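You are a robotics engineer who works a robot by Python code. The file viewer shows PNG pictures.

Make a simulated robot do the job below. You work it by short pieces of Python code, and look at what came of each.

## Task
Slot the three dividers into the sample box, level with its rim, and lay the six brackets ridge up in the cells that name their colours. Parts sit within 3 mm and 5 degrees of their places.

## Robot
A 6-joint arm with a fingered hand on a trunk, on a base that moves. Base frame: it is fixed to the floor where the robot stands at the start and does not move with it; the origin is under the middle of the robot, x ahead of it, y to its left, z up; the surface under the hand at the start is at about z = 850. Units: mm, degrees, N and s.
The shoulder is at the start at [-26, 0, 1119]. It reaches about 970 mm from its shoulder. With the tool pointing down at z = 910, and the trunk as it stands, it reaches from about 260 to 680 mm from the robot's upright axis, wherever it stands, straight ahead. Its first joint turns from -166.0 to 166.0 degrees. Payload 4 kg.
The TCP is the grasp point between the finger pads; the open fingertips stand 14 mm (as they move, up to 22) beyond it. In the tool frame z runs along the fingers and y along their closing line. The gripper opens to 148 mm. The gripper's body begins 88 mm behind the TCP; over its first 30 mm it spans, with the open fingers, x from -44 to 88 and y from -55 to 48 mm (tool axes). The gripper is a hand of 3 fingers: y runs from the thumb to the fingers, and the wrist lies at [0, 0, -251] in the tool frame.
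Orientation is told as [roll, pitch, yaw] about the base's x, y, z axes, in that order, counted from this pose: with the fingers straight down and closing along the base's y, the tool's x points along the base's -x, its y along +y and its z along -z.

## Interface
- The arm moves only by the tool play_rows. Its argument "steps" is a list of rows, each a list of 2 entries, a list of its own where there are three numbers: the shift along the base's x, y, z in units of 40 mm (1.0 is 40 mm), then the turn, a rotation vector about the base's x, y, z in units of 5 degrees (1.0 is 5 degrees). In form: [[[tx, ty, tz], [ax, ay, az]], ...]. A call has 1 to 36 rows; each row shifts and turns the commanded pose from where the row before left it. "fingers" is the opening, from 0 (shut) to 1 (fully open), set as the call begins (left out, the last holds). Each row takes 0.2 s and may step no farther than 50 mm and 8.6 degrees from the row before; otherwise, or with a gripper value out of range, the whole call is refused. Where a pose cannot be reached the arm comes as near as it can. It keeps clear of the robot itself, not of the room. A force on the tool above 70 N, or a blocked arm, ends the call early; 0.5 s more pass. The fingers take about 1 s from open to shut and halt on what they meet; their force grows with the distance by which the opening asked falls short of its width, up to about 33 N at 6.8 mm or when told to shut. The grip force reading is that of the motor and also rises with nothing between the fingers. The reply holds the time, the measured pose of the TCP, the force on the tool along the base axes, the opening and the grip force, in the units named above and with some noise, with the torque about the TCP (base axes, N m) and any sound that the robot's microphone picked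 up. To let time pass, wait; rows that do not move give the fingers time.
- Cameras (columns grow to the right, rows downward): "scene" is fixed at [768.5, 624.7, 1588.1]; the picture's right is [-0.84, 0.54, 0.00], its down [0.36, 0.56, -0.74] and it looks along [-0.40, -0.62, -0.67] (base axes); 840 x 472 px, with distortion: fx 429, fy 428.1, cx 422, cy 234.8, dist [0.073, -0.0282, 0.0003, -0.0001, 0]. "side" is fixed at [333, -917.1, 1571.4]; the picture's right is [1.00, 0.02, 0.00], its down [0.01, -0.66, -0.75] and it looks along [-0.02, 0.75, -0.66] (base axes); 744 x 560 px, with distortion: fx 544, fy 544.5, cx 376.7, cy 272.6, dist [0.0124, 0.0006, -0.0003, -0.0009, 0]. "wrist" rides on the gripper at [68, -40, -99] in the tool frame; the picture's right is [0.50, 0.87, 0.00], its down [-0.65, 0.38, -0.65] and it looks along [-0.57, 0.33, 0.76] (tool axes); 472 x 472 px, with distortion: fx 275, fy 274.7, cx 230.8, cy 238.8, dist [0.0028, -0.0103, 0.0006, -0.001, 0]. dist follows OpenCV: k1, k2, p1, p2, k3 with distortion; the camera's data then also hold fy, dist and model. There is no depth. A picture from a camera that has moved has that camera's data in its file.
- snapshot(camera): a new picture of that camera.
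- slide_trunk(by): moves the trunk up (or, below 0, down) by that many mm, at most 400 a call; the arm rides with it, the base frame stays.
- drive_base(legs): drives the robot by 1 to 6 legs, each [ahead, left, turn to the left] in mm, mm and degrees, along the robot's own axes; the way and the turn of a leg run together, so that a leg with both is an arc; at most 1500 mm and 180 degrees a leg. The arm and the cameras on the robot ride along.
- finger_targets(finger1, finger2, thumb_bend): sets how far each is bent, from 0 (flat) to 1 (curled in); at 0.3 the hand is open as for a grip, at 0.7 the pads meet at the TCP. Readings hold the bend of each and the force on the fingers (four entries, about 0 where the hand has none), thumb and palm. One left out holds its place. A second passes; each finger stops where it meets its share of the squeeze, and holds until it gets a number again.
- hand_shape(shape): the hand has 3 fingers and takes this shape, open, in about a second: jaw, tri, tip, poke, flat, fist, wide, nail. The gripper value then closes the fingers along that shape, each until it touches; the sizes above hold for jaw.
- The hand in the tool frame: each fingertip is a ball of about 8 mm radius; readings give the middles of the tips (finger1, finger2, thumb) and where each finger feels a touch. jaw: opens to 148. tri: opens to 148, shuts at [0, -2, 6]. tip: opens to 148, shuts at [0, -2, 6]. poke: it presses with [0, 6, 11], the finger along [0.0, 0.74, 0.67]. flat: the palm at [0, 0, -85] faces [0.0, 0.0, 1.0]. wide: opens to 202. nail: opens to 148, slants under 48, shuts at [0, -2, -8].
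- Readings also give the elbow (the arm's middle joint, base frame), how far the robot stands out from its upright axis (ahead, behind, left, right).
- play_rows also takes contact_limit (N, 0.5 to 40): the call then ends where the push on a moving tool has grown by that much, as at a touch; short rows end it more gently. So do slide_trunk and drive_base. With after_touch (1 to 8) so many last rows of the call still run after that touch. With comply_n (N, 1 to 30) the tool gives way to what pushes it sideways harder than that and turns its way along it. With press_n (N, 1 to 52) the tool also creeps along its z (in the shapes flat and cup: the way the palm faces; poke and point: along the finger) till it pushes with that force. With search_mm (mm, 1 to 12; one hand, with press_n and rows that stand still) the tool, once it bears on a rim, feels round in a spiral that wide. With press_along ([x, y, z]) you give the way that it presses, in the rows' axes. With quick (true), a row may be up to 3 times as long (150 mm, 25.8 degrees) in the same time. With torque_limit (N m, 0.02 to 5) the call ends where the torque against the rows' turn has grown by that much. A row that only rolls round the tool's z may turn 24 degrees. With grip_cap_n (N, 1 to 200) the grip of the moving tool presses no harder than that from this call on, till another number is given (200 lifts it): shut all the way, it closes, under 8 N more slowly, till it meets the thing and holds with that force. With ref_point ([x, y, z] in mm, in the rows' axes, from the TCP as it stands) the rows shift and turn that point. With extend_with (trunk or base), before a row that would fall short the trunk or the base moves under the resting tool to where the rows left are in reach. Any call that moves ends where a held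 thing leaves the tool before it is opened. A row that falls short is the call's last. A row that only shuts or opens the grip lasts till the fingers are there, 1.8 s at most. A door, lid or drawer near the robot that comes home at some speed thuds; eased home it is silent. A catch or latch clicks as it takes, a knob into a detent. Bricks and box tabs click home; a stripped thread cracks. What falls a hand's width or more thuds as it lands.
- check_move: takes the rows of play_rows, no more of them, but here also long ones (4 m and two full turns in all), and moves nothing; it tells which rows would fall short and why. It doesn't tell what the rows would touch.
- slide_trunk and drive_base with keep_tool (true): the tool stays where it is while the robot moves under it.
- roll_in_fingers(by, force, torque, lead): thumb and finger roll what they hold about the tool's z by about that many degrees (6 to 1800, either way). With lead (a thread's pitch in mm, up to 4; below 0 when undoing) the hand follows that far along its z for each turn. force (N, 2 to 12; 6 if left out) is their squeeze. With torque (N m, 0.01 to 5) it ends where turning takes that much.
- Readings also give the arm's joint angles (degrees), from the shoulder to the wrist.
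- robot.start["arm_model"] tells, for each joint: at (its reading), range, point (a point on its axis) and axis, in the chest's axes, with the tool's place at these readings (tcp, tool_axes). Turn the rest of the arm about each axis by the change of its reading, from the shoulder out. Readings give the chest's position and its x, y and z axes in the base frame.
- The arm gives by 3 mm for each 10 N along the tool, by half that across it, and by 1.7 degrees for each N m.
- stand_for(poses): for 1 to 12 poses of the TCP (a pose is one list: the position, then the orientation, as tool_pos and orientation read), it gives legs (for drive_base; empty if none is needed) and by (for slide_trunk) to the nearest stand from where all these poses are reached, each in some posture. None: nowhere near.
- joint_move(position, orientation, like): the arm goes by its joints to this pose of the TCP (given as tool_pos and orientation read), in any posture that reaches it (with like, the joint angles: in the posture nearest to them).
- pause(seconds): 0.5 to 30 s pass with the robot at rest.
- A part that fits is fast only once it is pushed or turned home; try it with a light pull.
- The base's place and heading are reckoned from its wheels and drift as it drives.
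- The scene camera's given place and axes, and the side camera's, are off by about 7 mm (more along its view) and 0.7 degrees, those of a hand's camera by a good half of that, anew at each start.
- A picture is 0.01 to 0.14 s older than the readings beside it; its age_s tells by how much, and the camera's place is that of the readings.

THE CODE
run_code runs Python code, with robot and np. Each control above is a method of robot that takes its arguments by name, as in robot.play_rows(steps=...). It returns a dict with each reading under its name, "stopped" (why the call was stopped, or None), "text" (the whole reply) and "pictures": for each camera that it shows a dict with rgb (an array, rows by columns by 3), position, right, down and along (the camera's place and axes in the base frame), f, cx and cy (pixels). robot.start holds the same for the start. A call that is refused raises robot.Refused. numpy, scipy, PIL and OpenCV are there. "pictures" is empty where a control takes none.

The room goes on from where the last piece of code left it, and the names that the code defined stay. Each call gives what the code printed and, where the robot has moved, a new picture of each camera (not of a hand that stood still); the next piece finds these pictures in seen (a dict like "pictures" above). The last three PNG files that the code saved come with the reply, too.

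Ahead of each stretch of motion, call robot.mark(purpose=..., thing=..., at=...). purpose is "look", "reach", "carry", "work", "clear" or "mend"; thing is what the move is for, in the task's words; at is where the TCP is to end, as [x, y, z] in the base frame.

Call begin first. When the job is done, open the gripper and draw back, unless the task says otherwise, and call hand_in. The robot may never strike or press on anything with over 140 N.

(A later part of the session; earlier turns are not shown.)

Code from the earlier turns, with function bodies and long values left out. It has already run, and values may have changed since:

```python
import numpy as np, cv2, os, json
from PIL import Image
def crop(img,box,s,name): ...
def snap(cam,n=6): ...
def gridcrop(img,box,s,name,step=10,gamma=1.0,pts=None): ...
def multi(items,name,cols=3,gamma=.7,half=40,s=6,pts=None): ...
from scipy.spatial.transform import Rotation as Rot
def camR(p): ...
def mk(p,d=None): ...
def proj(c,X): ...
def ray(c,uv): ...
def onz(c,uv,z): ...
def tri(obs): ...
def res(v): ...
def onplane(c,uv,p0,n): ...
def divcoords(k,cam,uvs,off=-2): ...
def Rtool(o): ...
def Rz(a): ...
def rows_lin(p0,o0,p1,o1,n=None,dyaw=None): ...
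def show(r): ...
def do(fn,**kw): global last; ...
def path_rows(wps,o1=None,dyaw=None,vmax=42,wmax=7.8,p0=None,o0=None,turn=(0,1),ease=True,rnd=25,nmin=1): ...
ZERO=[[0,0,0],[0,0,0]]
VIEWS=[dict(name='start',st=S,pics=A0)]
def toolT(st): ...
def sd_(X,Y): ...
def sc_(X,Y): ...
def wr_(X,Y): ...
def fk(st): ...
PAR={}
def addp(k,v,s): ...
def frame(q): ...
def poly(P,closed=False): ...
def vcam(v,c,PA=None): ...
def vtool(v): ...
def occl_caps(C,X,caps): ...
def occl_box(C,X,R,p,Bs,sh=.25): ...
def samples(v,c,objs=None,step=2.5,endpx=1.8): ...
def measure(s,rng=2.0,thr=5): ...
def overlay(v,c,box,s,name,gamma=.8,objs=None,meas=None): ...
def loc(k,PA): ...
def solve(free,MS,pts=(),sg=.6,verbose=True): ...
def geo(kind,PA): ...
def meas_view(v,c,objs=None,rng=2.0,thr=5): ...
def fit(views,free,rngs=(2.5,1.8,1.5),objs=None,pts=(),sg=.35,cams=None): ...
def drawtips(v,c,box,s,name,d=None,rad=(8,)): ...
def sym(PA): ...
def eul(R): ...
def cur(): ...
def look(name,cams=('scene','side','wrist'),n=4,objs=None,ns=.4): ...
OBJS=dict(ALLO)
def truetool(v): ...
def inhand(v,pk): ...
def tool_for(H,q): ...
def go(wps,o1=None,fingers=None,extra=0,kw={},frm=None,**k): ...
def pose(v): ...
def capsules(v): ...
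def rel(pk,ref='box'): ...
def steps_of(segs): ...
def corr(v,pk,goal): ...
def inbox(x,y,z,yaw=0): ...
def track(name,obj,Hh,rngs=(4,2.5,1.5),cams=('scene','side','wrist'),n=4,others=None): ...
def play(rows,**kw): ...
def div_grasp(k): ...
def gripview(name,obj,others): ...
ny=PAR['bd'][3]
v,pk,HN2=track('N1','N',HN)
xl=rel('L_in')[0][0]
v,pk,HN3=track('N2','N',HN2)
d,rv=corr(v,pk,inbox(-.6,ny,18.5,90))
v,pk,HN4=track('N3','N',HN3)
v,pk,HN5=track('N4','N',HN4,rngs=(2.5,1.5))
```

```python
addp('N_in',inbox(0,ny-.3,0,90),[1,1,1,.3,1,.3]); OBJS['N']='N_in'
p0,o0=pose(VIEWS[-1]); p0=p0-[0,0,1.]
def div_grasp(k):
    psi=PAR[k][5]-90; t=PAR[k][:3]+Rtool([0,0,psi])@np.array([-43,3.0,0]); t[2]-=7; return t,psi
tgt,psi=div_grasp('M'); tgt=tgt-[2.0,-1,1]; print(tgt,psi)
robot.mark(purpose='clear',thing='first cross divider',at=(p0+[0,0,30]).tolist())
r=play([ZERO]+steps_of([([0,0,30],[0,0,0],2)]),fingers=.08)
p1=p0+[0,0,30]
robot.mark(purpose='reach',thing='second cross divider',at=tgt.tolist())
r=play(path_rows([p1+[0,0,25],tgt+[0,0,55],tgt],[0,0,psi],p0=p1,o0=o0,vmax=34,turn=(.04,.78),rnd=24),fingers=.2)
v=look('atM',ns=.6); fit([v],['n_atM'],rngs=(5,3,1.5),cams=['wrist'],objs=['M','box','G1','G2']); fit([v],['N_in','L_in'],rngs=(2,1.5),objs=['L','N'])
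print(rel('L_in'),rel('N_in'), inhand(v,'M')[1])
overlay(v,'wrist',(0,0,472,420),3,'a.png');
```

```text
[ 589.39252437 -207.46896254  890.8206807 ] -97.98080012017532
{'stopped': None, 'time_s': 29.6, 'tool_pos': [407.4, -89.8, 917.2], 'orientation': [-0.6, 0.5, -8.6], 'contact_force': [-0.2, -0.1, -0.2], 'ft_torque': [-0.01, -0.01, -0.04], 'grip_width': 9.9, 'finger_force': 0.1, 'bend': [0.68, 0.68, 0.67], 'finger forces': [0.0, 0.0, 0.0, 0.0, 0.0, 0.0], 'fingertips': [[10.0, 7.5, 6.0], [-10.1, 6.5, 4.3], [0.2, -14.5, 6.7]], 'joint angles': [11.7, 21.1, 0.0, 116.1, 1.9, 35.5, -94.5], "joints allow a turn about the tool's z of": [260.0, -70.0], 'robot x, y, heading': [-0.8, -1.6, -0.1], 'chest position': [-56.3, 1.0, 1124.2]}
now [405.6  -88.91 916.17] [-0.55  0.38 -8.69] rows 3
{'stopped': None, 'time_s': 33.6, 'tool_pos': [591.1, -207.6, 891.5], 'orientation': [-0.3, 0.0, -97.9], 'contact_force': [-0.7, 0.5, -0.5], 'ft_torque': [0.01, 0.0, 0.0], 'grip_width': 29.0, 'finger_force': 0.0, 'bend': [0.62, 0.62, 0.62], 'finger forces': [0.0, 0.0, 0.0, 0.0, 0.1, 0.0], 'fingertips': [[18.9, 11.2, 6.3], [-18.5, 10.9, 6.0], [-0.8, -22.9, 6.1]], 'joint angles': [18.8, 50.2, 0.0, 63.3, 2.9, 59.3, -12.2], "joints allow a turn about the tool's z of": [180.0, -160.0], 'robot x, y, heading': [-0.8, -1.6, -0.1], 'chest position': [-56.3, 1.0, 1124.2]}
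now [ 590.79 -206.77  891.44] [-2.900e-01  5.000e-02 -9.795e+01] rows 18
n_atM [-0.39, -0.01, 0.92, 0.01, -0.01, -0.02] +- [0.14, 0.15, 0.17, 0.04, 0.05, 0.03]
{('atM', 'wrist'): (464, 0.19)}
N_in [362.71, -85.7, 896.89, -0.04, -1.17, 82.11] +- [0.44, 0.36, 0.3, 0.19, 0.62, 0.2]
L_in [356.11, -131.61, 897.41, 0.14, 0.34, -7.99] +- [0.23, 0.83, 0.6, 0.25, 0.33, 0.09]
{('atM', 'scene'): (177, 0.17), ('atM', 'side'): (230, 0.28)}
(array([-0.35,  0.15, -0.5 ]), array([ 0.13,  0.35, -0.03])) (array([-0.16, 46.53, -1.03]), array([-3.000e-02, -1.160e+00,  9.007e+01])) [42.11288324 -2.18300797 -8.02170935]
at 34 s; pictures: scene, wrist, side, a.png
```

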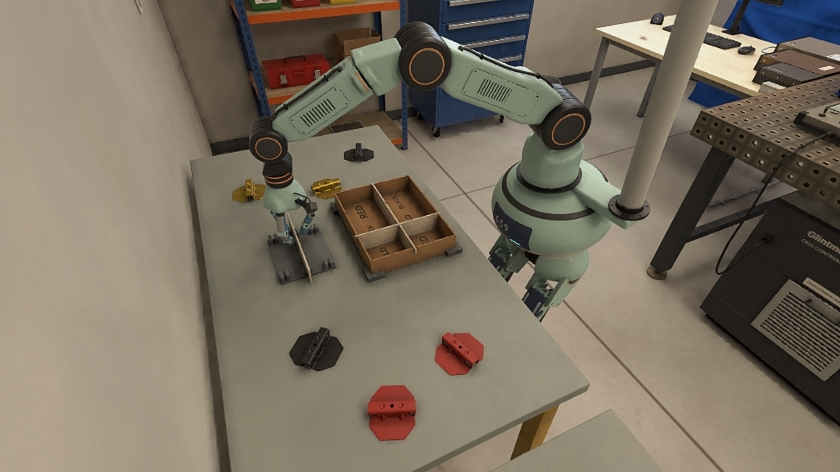

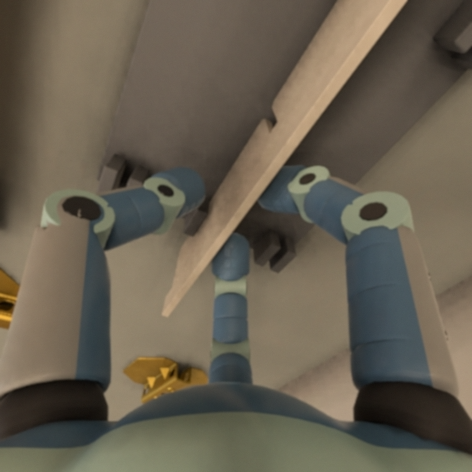

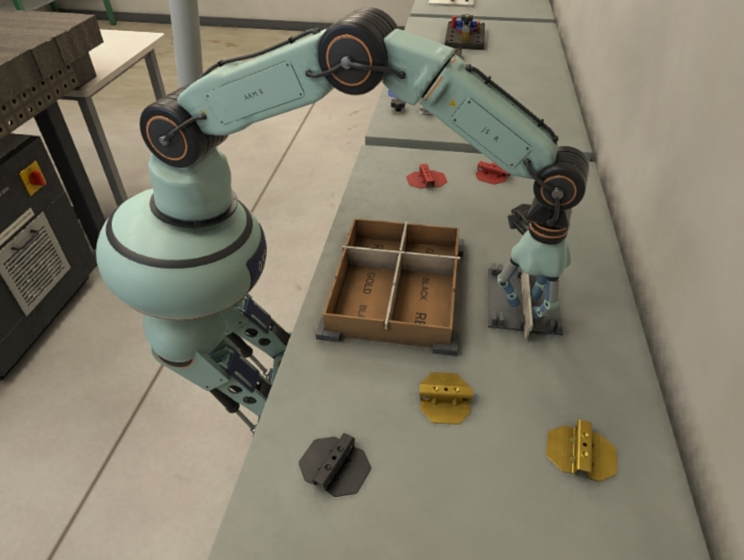

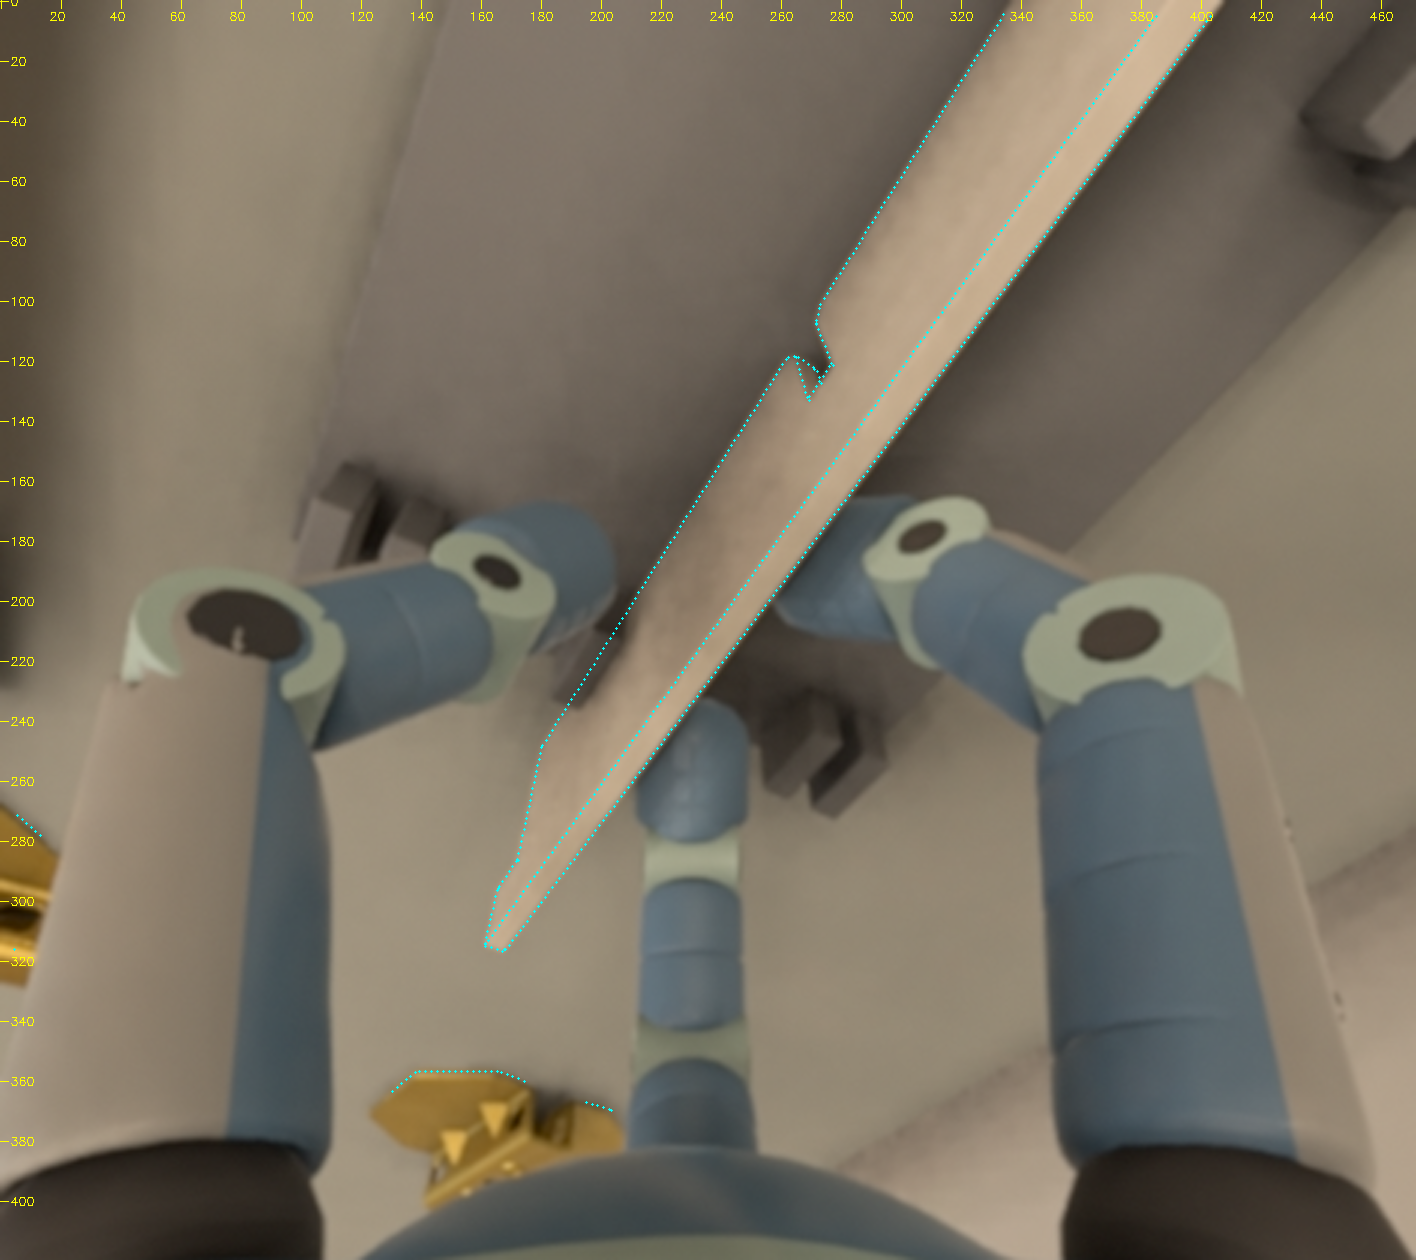

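```python
r=play([ZERO],fingers=0.,grip_cap_n=25)
v,pk,HM=gripview('gM','M',['G1','G2'])
Hm=(HN3[0],np.array([42.3,-2.7,-8.0]))  # as the first cross divider sat in the hand
print(Rot.from_matrix(HM[0]@Hm[0].T).as_rotvec(degrees=True))
overlay(v,'wrist',(0,0,472,420),3,'a.png');
```

```text
{'stopped': None, 'time_s': 34.9, 'tool_pos': [591.1, -207.7, 891.7], 'orientation': [-0.3, 0.0, -97.9], 'contact_force': [-0.2, -0.5, 0.5], 'mean force': [-0.12, 0.01, 0.3], 'ft_torque': [-0.01, 0.02, 0.0], 'grip_width': 6.0, 'finger_force': 13.1, 'bend': [0.67, 0.68, 0.68], 'finger forces': [0.0, 1.3, 0.0, 0.0, 1.1, 0.1], 'fingertips': [[10.2, 7.3, 5.9], [-8.1, 5.5, 7.1], [-0.5, -12.1, 5.9]], 'touch': [None, [-7.2, -0.5, 6.5], [0.2, -4.6, 5.7]], 'joint angles': [18.8, 50.2, 0.0, 63.4, 2.9, 59.3, -12.3], "joints allow a turn about the tool's z of": [180.0, -160.0], 'robot x, y, heading': [-0.8, -1.6, -0.1], 'chest position': [-56.2, 1.0, 1124.2]}
now [ 590.77 -206.8   891.68] [-2.600e-01  3.000e-02 -9.794e+01] rows 1
n_gM [0.43, 0.06, -0.08, 0.04, -0.05, -0.03] +- [0.42, 0.35, 0.49, 0.05, 0.06, 0.06]
{('gM', 'wrist'): (42, 0.24)}
M_gM [595.28, -164.56, 899.1, -0.27, 0.0, -8.61] +- [0.26, 0.1, 0.61, 0.32, 0.14, 0.11]
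{('gM', 'wrist'): (428, 0.12)}
[[-0.0119  0.9999  0.0052]
 [ 0.9999  0.0119 -0.0031]
 [-0.0031  0.0052 -1.    ]] [42.24 -1.88 -7.23]
[0.55054129 0.35012186 1.24690044]
at 35 s; pictures: scene, wrist, side, a.png
```

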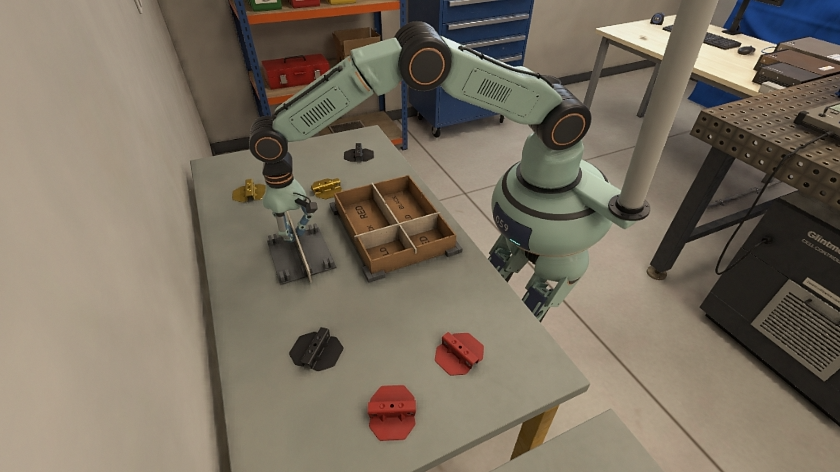

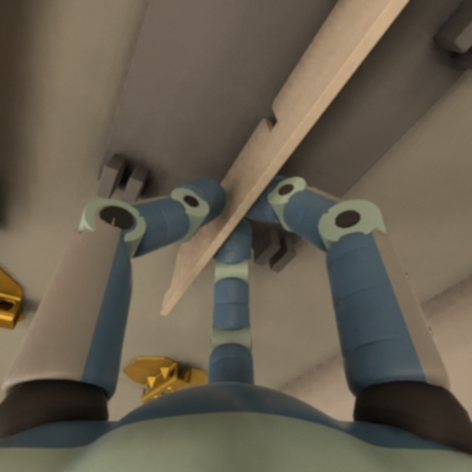

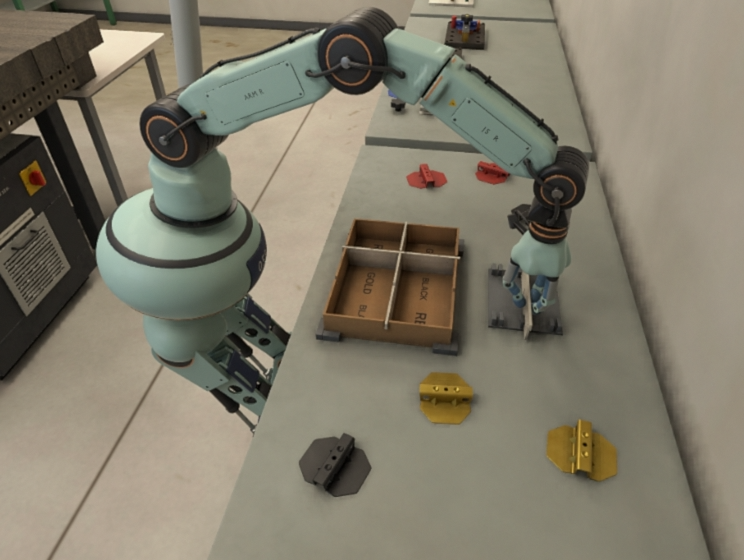

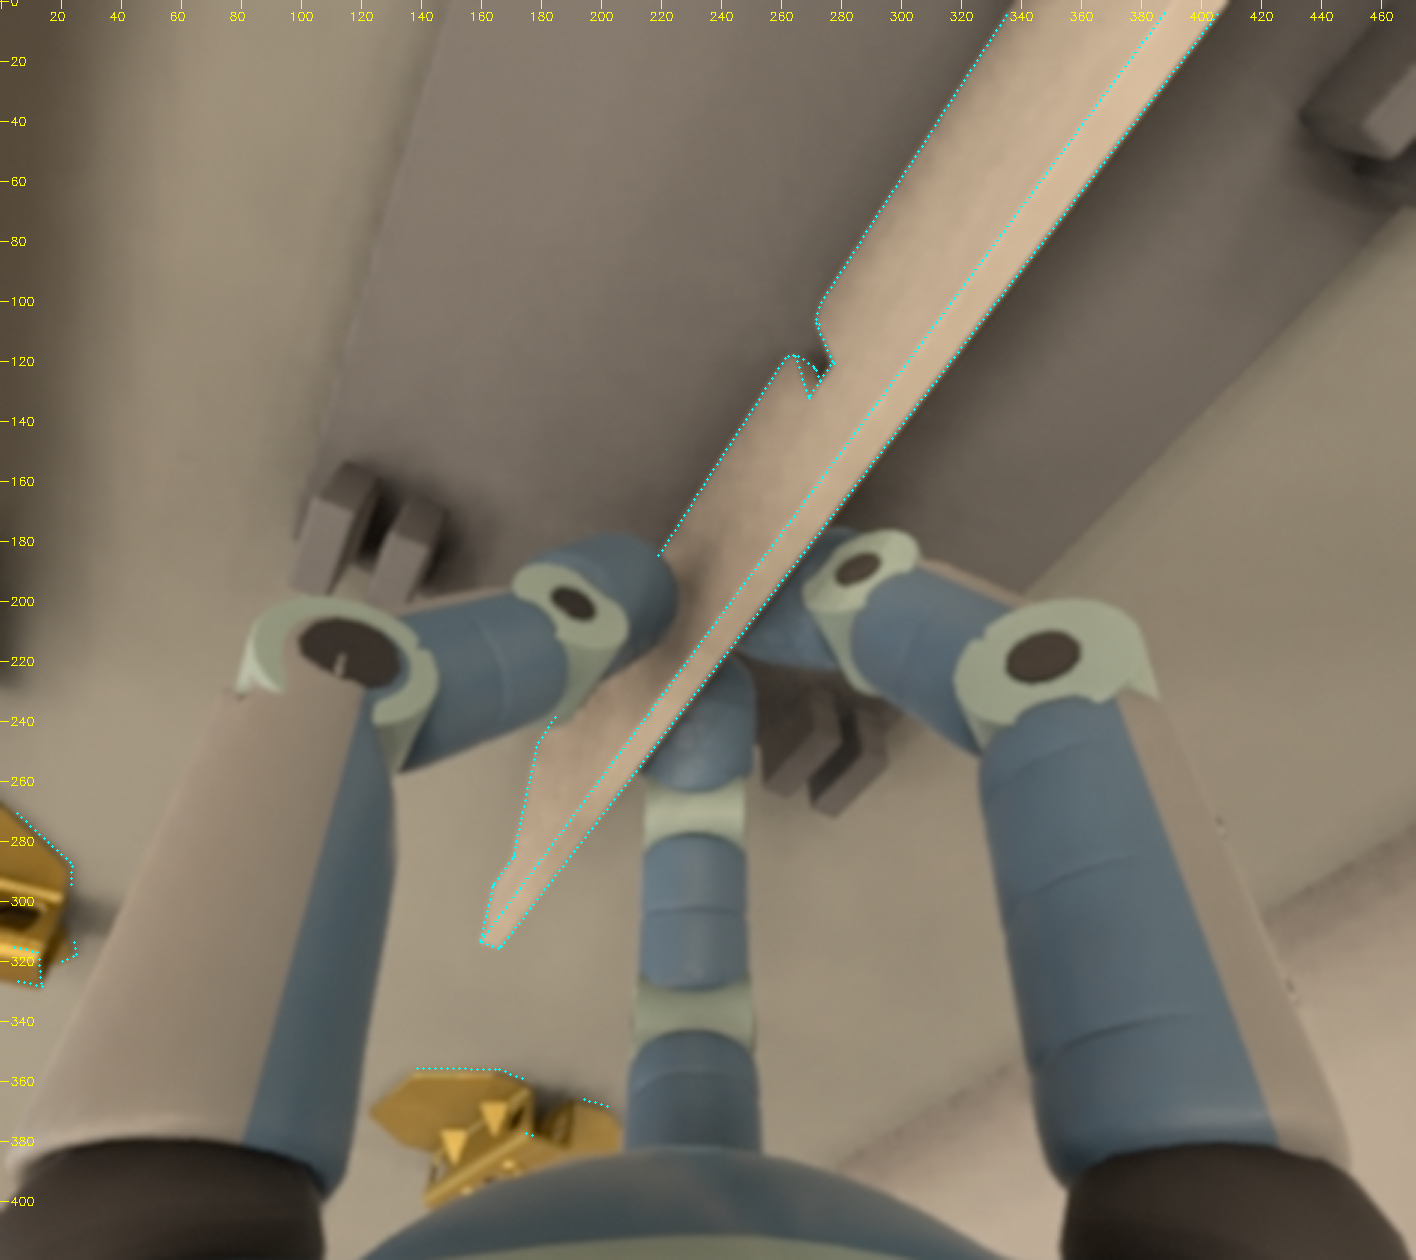

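```python
r=play([ZERO]*2,fingers=0.)
```

```text
{'stopped': None, 'time_s': 35.6, 'tool_pos': [590.7, -207.5, 891.4], 'orientation': [-0.3, 0.0, -97.9], 'contact_force': [-0.7, 0.4, -0.1], 'mean force': [-0.12, 0.29, 0.12], 'ft_torque': [0.0, 0.0, -0.02], 'grip_width': 3.4, 'finger_force': 25.3, 'bend': [0.71, 0.71, 0.69], 'finger forces': [22.1, 22.2, 0.0, 0.1, 25.3, 0.0], 'fingertips': [[4.9, 4.8, 4.5], [-5.3, 4.7, 4.8], [0.0, -7.8, 5.4]], 'touch': [[3.4, 3.3, 5.3], [-2.7, 2.6, 4.5], [0.0, -3.6, 6.6]], 'joint angles': [18.8, 50.2, 0.0, 63.4, 2.9, 59.3, -12.3], "joints allow a turn about the tool's z of": [180.0, -160.0], 'robot x, y, heading': [-0.8, -1.6, -0.1], 'chest position': [-56.3, 1.0, 1124.2]}
now [ 590.39 -206.66  891.33] [-3.100e-01  5.000e-02 -9.793e+01] rows 2
at 36 s; pictures: scene, wrist, side
```

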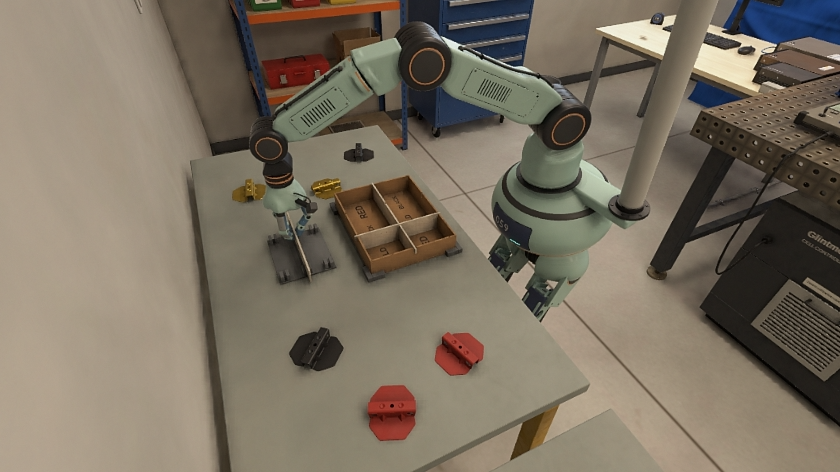

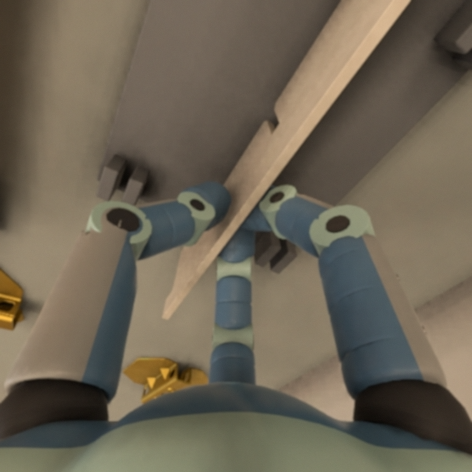

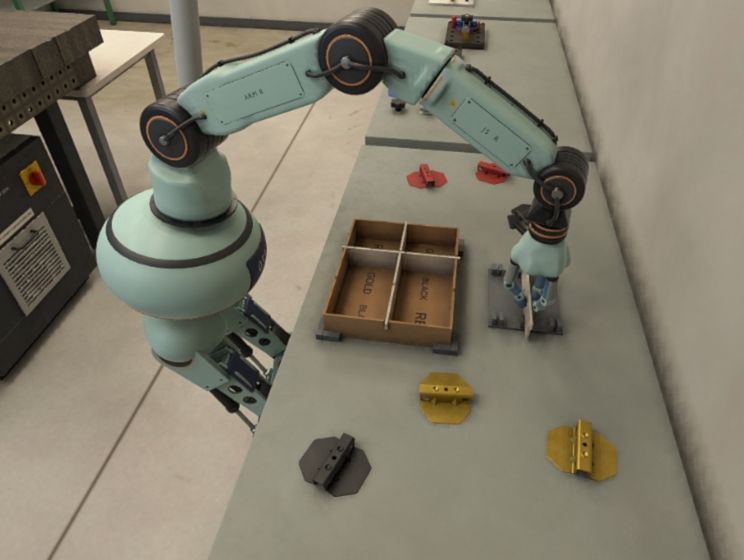

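```python
v,pk,HM=gripview('gM2','M',['G1','G2'])
p0,o0=pose(v); p0=(p0+np.array([590.7,-207.2,891.3]))/2
pt,ot=tool_for(HM,inbox(-.2,-ny,47.5+5.5,90)); ot[1]=0.3; print(pt,ot)
robot.mark(purpose='carry',thing='second cross divider',at=(pt-[0,0,53]).tolist())
pt=pt+[3.2,0,.8]
rows=path_rows([p0+[0,0,82],pt+[0,0,28],pt],ot,p0=p0,o0=o0,turn=(.2,.9),vmax=38,rnd=22)
r=play(rows+[ZERO])
v,pk,HM2=track('M1','M',HM)
overlay(v,'wrist',(0,0,472,420),3,'a.png');
```

```text
n_gM2 [0.25, -0.15, 0.39, -0.01, -0.05, -0.04] +- [0.43, 0.35, 0.5, 0.06, 0.06, 0.06]
{('gM2', 'wrist'): (41, 0.38)}
M_gM2 [595.07, -164.33, 899.85, -0.52, -0.78, -8.07] +- [0.26, 0.1, 0.6, 0.32, 0.14, 0.11]
{('gM2', 'wrist'): (412, 0.12)}
[[-0.0024  0.9999  0.0105]
 [ 0.9998  0.0026 -0.0181]
 [-0.0182  0.0104 -0.9998]] [42.52 -1.62 -8.85]
[ 391.93267071 -182.76181314  941.58421406] [-1.03948031  0.3        -7.82017269]
{'stopped': None, 'time_s': 39.8, 'tool_pos': [393.5, -183.8, 942.4], 'orientation': [-0.7, 0.2, -7.8], 'contact_force': [-0.3, 0.5, -0.2], 'ft_torque': [0.02, 0.02, 0.02], 'grip_width': 3.3, 'finger_force': 25.3, 'bend': [0.71, 0.71, 0.69], 'finger forces': [22.7, 24.3, 0.0, 0.0, 30.6, 0.1], 'fingertips': [[5.4, 3.7, 4.8], [-4.9, 3.5, 5.0], [-0.1, -8.8, 6.0]], 'touch': [[4.2, 1.1, 5.1], [-4.9, 1.7, 5.8], [-0.5, -5.8, 5.8]], 'joint angles': [23.8, 20.2, 0.0, 112.7, 3.7, 39.8, -108.6], "joints allow a turn about the tool's z of": [280.0, -60.0], 'robot x, y, heading': [-0.8, -1.6, -0.1], 'chest position': [-56.4, 1.0, 1124.2]}
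now [ 392.16 -182.81  942.21] [-0.76  0.15 -7.89] rows 20
n_M1 [0.19, -0.14, -0.03, -0.04, 0.09, 0.08] +- [0.13, 0.11, 0.06, 0.03, 0.03, 0.02]
{('M1', 'wrist'): (835, 0.29)}
n_M1 [0.05, -0.18, 0.02, -0.06, 0.07, 0.06] +- [0.12, 0.1, 0.06, 0.03, 0.03, 0.02]
M_M1 [349.67, -179.26, 950.87, -0.62, 0.08, 81.46] +- [0.11, 0.1, 0.16, 0.1, 0.09, 0.05]
{('M1', 'scene'): (684, 0.16), ('M1', 'side'): (837, 0.21), ('M1', 'wrist'): (1240, 0.2)}
rel (array([ -0.12, -47.92,  52.97]), array([-0.62,  0.09, 89.42]))
in hand [42.46 -2.24 -8.72] [ 0.25 -0.16  0.51]
at 40 s; pictures: scene, wrist, side, a.png
```

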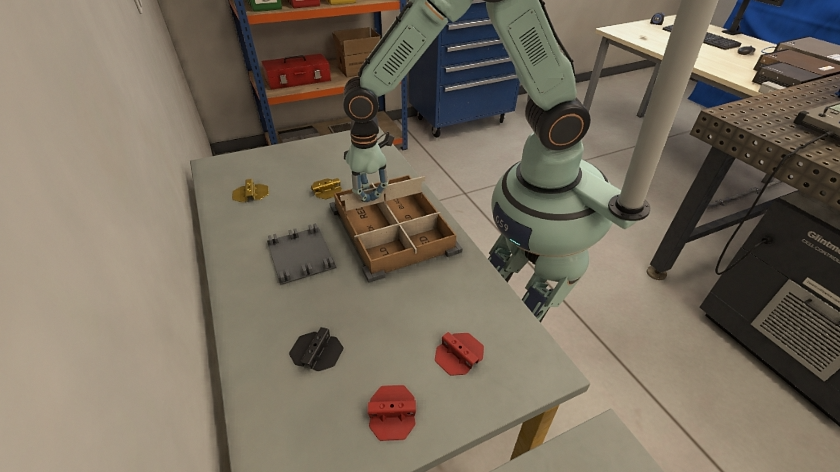

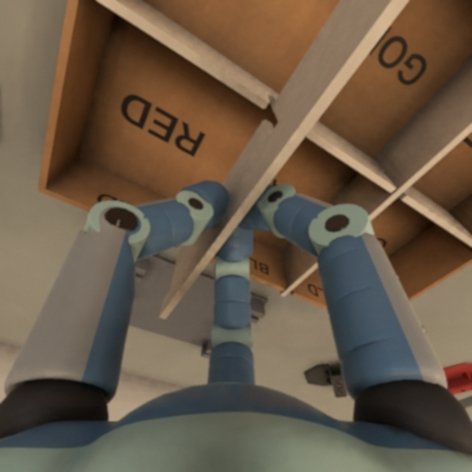

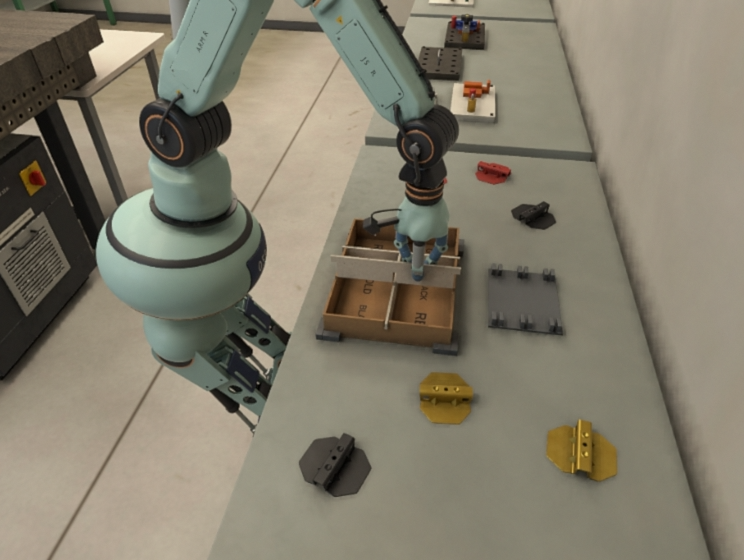

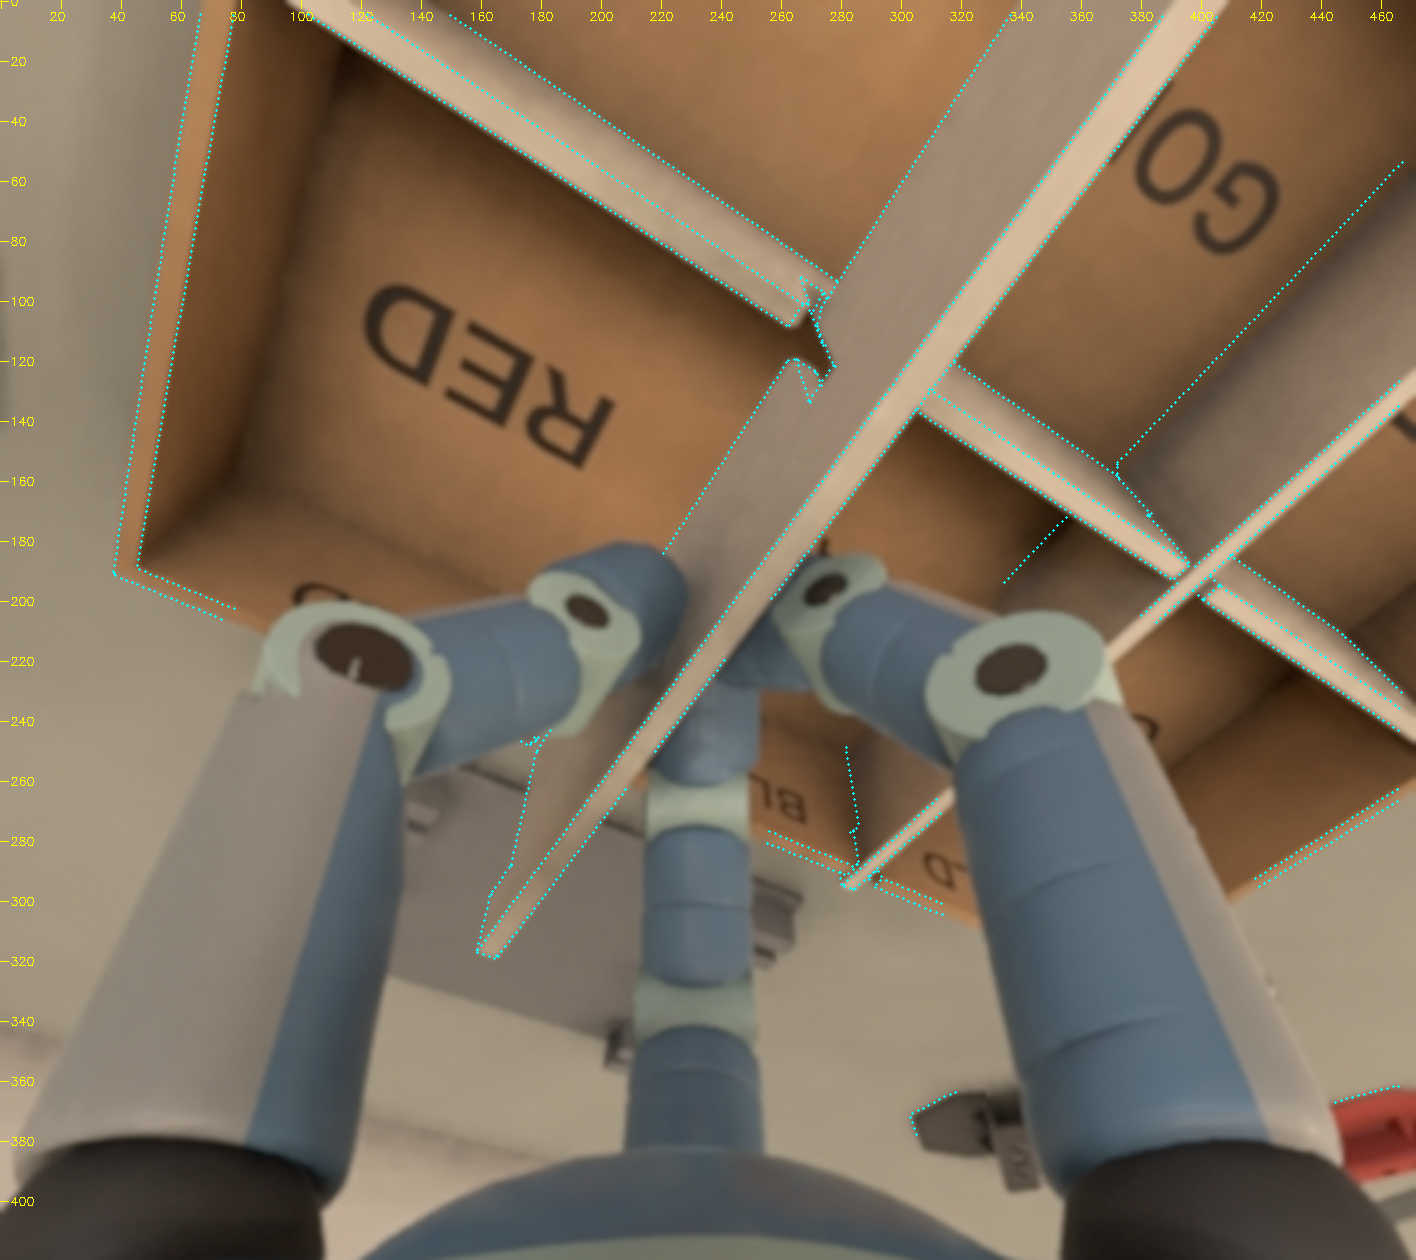

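```python
fit([v],['n_M1','M_M1','L_in','N_in'],rngs=(1.5,)); print(rel('L_in'),rel('N_in'),rel('M_M1'))
d,rv=corr(v,pk,inbox(-.7,-ny,18.5,90)); print(d,rv)
r=play(steps_of([([d[0],d[1],-2],rv,1),([0,0,d[2]+2],[0,0,0],7)]),contact_limit=3)
v,pk,HM3=track('M2','M',HM2)
```

```text
n_M1 [-0.23, 0.29, 0.32, -0.11, 0.03, 0.05] +- [0.18, 0.14, 0.11, 0.04, 0.04, 0.03]
M_M1 [350.16, -179.27, 950.87, -0.6, 0.09, 81.47] +- [0.14, 0.13, 0.16, 0.1, 0.09, 0.06]
L_in [356.4, -131.8, 897.99, -0.15, 0.11, -7.99] +- [0.09, 0.2, 0.27, 0.15, 0.1, 0.03]
N_in [363.02, -85.72, 897.3, 0.01, -1.79, 81.94] +- [0.23, 0.21, 0.22, 0.13, 0.58, 0.12]
{('M1', 'scene'): (684, 0.17), ('M1', 'side'): (837, 0.21), ('M1', 'wrist'): (1240, 0.13)}
(array([-0.03, -0.  ,  0.08]), array([-0.16,  0.11, -0.03])) (array([ 0.14, 46.56, -0.62]), array([ 2.00e-02, -1.78e+00,  8.99e+01])) (array([  0.36, -47.86,  52.97]), array([-0.6 ,  0.1 , 89.43]))
[ -1.00183132   1.35191667 -34.90211866] [0.17807812 0.58236335 0.57325557]
{'stopped': None, 'time_s': 41.9, 'tool_pos': [391.9, -181.1, 906.8], 'orientation': [-0.5, 0.6, -7.3], 'contact_force': [-0.1, -0.6, 0.4], 'ft_torque': [-0.02, 0.01, -0.04], 'grip_width': 3.5, 'finger_force': 25.3, 'bend': [0.71, 0.71, 0.69], 'finger forces': [23.7, 22.8, 0.0, 0.0, 31.7, 0.0], 'fingertips': [[5.4, 3.7, 4.8], [-5.6, 3.6, 4.8], [-0.1, -9.7, 6.4]], 'touch': [[4.3, 0.5, 5.6], [-5.0, -0.4, 5.9], [0.1, -5.3, 5.7]], 'joint angles': [23.5, 24.1, 0.0, 113.4, 4.1, 35.6, -109.3], "joints allow a turn about the tool's z of": [280.0, -60.0], 'robot x, y, heading': [-0.8, -1.6, -0.1], 'chest position': [-56.3, 1.0, 1124.3]}
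now [ 391.27 -180.88  907.07] [-0.66  0.57 -7.36] rows 8
n_M2 [-0.75, 0.67, 0.27, -0.05, -0.02, -0.03] +- [0.09, 0.09, 0.04, 0.03, 0.03, 0.02]
{('M2', 'wrist'): (866, 0.15)}
n_M2 [-0.79, 0.63, 0.27, -0.04, -0.03, -0.03] +- [0.09, 0.09, 0.04, 0.03, 0.03, 0.02]
M_M2 [349.35, -178.69, 916.54, -0.24, 0.09, 82.33] +- [0.13, 0.09, 0.17, 0.1, 0.11, 0.05]
{('M2', 'scene'): (673, 0.16), ('M2', 'side'): (849, 0.2), ('M2', 'wrist'): (1269, 0.12)}
rel (array([ -0.52, -47.41,  18.63]), array([-0.23,  0.1 , 90.29]))
in hand [42.82 -2.96 -8.81] [ 0.23 -0.1  -0.36]
at 42 s; pictures: scene, wrist, side
```

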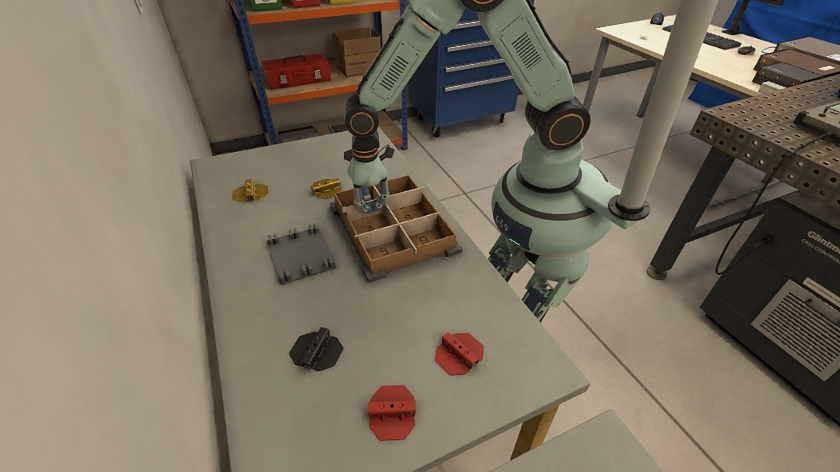

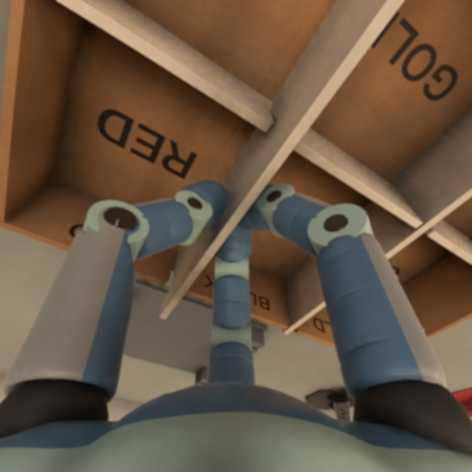

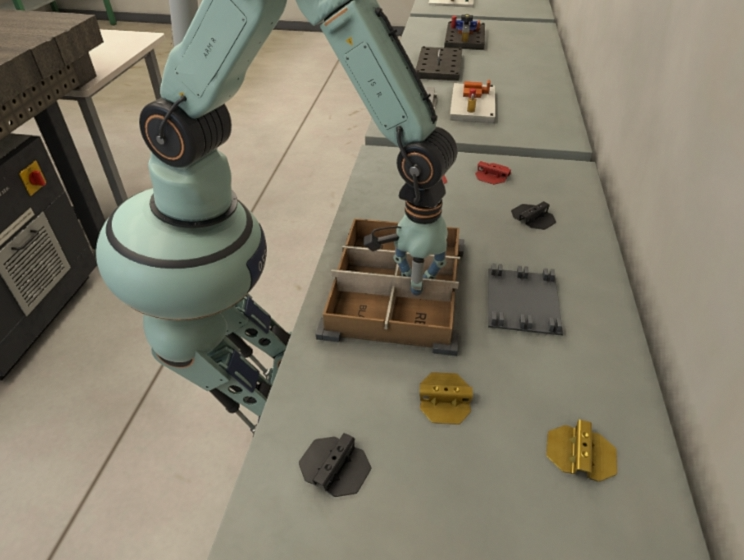

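```python
r=play(steps_of([([.2,.3,-4],[0,.1,-.2],1),([0,0,-16],[0,0,0],4)]),contact_limit=5)
v,pk,HM4=track('M3','M',HM3,rngs=(2.5,1.5))
gridcrop(v['pics']['side']['rgb'],(310,200,480,365),7,'b.png',gamma=.8);
```

```text
{'stopped': None, 'time_s': 43.4, 'tool_pos': [392.8, -181.3, 888.7], 'orientation': [-0.9, 0.7, -7.3], 'contact_force': [0.6, 0.0, 3.2], 'ft_torque': [-0.01, -0.02, -0.02], 'grip_width': 4.4, 'finger_force': 25.2, 'bend': [0.71, 0.71, 0.69], 'finger forces': [23.6, 22.5, 0.0, 0.1, 32.3, 0.0], 'fingertips': [[5.4, 3.7, 4.8], [-5.3, 4.2, 4.2], [-0.1, -9.7, 6.4]], 'touch': [[4.3, 0.7, 6.1], [-3.4, -0.2, 5.6], [-0.2, -5.7, 6.0]], 'joint angles': [23.2, 26.6, 0.0, 113.4, 3.7, 33.3, -108.8], "joints allow a turn about the tool's z of": [280.0, -60.0], 'robot x, y, heading': [-0.8, -1.6, -0.1], 'chest position': [-56.5, 1.1, 1124.3]}
now [ 391.8  -182.04  887.37] [-0.96  0.75 -7.35] rows 5
n_M3 [0.06, 1.18, 0.14, -0.06, 0.01, -0.01] +- [0.11, 0.09, 0.08, 0.04, 0.03, 0.02]
{('M3', 'wrist'): (733, 0.16)}
n_M3 [0.55, 1.43, 0.28, -0.1, 0.06, -0.01] +- [0.07, 0.09, 0.08, 0.04, 0.02, 0.02]
M_M3 [350.57, -178.63, 898.01, 0.32, 0.74, 82.09] +- [0.27, 0.1, 0.23, 0.14, 0.18, 0.07]
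{('M3', 'scene'): (675, 0.17), ('M3', 'side'): (841, 0.24), ('M3', 'wrist'): (1092, 0.13)}
rel (array([  0.68, -47.18,   0.1 ]), array([ 0.33,  0.74, 90.05]))
in hand [42.21 -3.02 -9.42] [0.25 0.39 0.22]
at 43 s; pictures: scene, wrist, side, b.png
```

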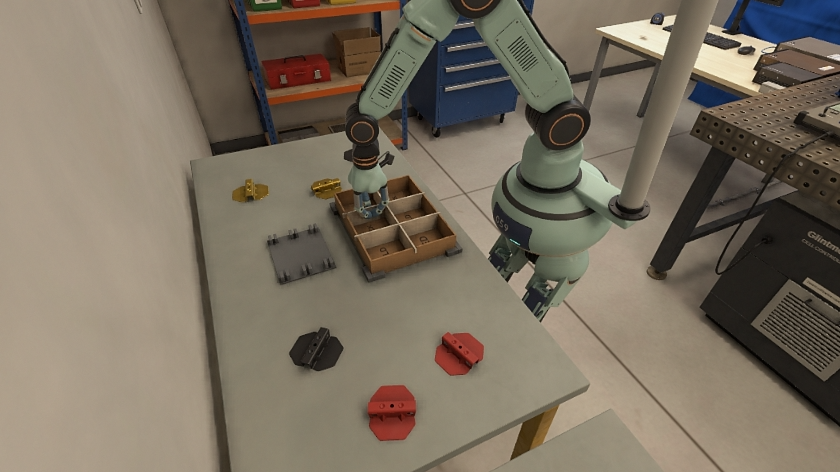

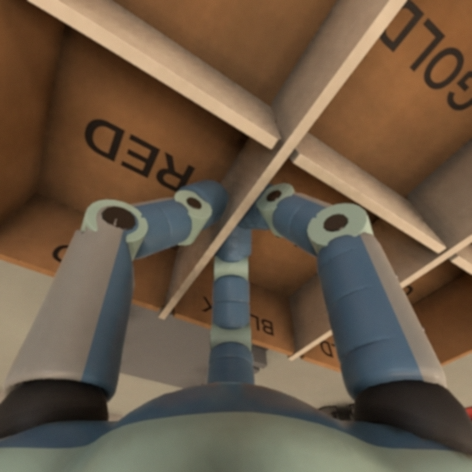

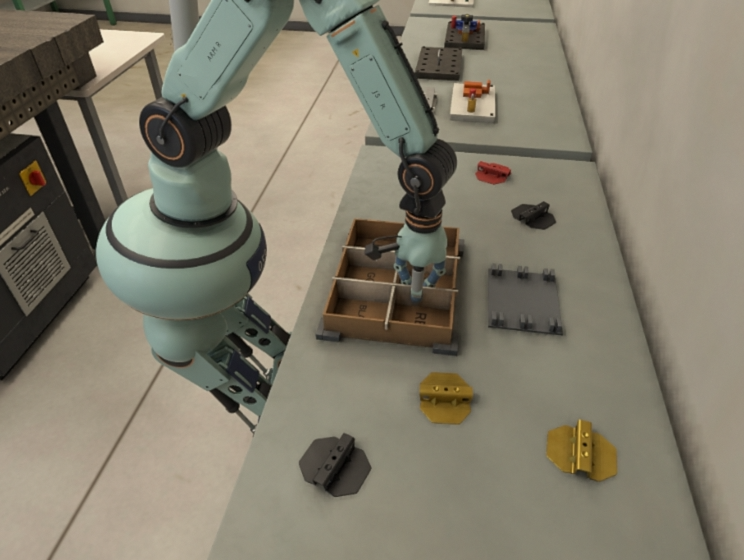

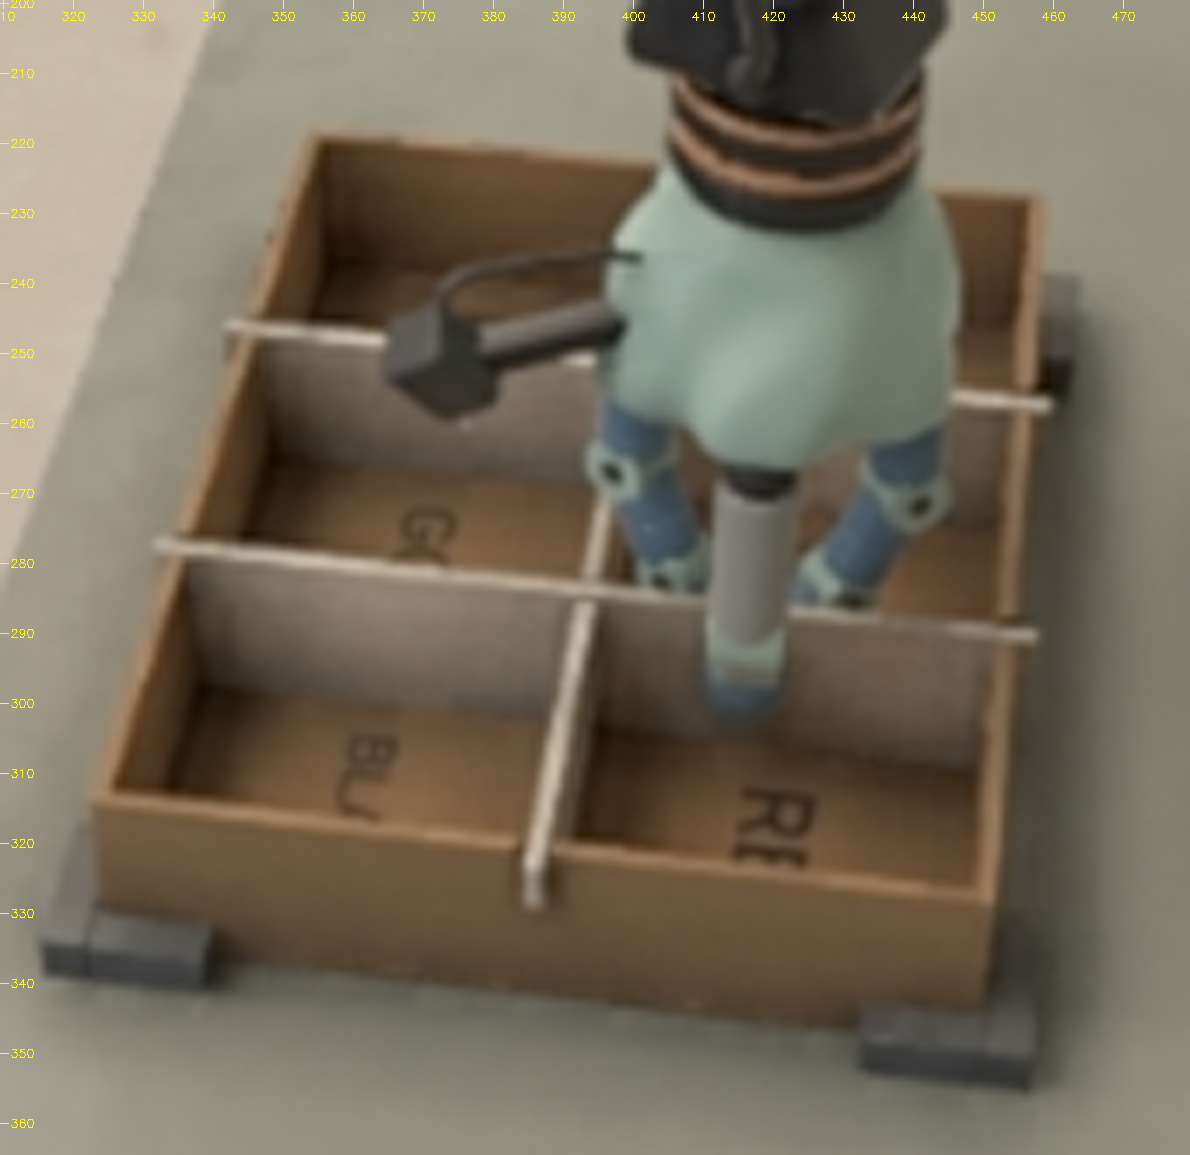

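```python
VN={v['name']:v for v in VIEWS}
def dot(v,c,uv,rad):
    im=v['pics'][c]['f32'].mean(2); x,y=np.round(uv).astype(int); yy,xx=np.mgrid[y-rad:y+rad+1,x-rad:x+rad+1]; sub=im[yy,xx]
    w=np.clip((sub.min()+np.percentile(sub,80))/2-sub,0,None)*(np.hypot(xx-uv[0],yy-uv[1])<=rad); return np.array([(w*xx).sum(),(w*yy).sum()])/w.sum()
def kn(vn,c,uv,ang,side,off):
    v=VN[vn]; R,p=truetool(v); a=np.radians(ang); n=R@np.array([-np.sin(a),np.cos(a),0])*side
    X=onplane(vcam(v,c),uv,p+n*off,n); q=R.T@(X-p-n*off); return np.array([np.hypot(q[0],q[1]),q[2]]).round(1)
v=VN['N1']; R,p=truetool(v)
for nm,o in [('f1 mid',[('scene',(398.8,205.6)),('wrist',(331.3,224.5)),('side',(403.2,212.4))]),('f1 dist',[('scene',(392.5,215.3)),('wrist',(273,196))]),('f2 mid',[('scene',(374.6,212.2)),('side',(444.3,216.2))])]:
    print(nm)
    for c,uv in o:
        ang=30 if nm[1]=='1' else 150; a=np.radians(ang); n=R@np.array([-np.sin(a),np.cos(a),0]); side=np.sign((vcam(v,c)['C']-p)@n)
        print('  ',c,[kn('N1',c,uv,ang,side,off).tolist() for off in(8,9,10)])
print('preL')
for nm,c,uv,ang in [('th mid','wrist',wr_(240,622),-90),('th dist','wrist',wr_(496,573),-90),('f1 mid','wrist',wr_(1120,633),30),('f1 dist','wrist',wr_(922,537),30),('th mid','side',sd_(407,708),-90),('th dist','side',sd_(459,787),-90),('f1 mid','scene',sc_(494,864),30),('f1 dist','scene',sc_(532,915),30),('f2 mid','side',sd_(682,823),150),('f2 dist','side',sd_(629,882),150)]:
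    v=VN['preL'];R,p=truetool(v);a=np.radians(ang); n=R@np.array([-np.sin(a),np.cos(a),0]); side=np.sign((vcam(v,c)['C']-p)@n)
    print(nm,c,[kn('preL',c,uv,ang,side,off).tolist() for off in(8,9,10)])
# rectify the finger planes
def rect(vn,c,ang,s=7):
    v=VN[vn];R,p=truetool(v);a=np.radians(ang); e=np.array([np.cos(a),np.sin(a),0])
    rr,zz=np.meshgrid(np.arange(-10,80,1/s),np.arange(-110,25,1/s))
    X=(rr[...,None]*e+zz[...,None]*np.array([0,0,1.]))@R.T+p; uv=proj(vcam(v,c),X).astype(np.float32)
    im=cv2.remap(v['pics'][c]['rgb'],uv[...,0],uv[...,1],cv2.INTER_CUBIC); im=(255*(im/255)**.7).astype(np.uint8)
    for r_ in range(0,80,10): cv2.line(im,(int((r_+10)*s),0),(int((r_+10)*s),im.shape[0]),(255,255,0),1); cv2.putText(im,str(r_),(int((r_+10)*s)+2,12),0,.45,(255,255,0),1)
    for z_ in range(-100,25,10): cv2.line(im,(0,int((z_+110)*s)),(im.shape[1],int((z_+110)*s)),(255,255,0),1); cv2.putText(im,str(z_),(2,int((z_+110)*s)-2),0,.45,(255,255,0),1)
    return im
Image.fromarray(np.hstack([rect('hoverL','side',-90),rect('N1','scene',30),rect('atM','scene',-90)])).save('a.png')
```

```text
f1 mid
   scene [[39.2, -33.8], [39.3, -34.5], [39.5, -35.3]]
   wrist [[39.8, -35.5], [39.8, -36.6], [39.7, -37.7]]
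   side [[39.3, -35.0], [38.6, -35.9], [37.9, -36.7]]
f1 dist
   scene [[23.4, -3.7], [23.6, -4.5], [23.8, -5.3]]
   wrist [[24.3, -6.9], [24.5, -8.5], [24.7, -10.1]]
f2 mid
   scene [[38.2, -33.3], [39.3, -34.5], [40.4, -35.6]]
   side [[40.0, -34.7], [39.5, -35.5], [38.9, -36.3]]
preL
th mid wrist [[53.6, -36.6], [53.4, -37.7], [53.1, -38.8]]
th dist wrist [[33.2, -10.5], [33.3, -12.0], [33.4, -13.6]]
f1 mid wrist [[51.6, -36.5], [51.3, -37.6], [51.1, -38.7]]
f1 dist wrist [[38.6, -5.8], [38.6, -7.4], [38.6, -9.0]]
th mid side [[52.6, -36.2], [52.8, -37.0], [53.0, -37.7]]
th dist side [[32.8, -9.4], [33.0, -10.2], [33.3, -11.0]]
f1 mid scene [[50.0, -35.8], [51.7, -37.3], [53.4, -38.9]]
f1 dist scene [[38.4, -4.3], [40.1, -6.0], [41.8, -7.6]]
f2 mid side [[50.9, -35.8], [51.8, -36.8], [52.8, -37.8]]
f2 dist side [[39.3, -4.8], [40.3, -5.8], [41.2, -6.9]]
at 43 s; pictures: a.png
```

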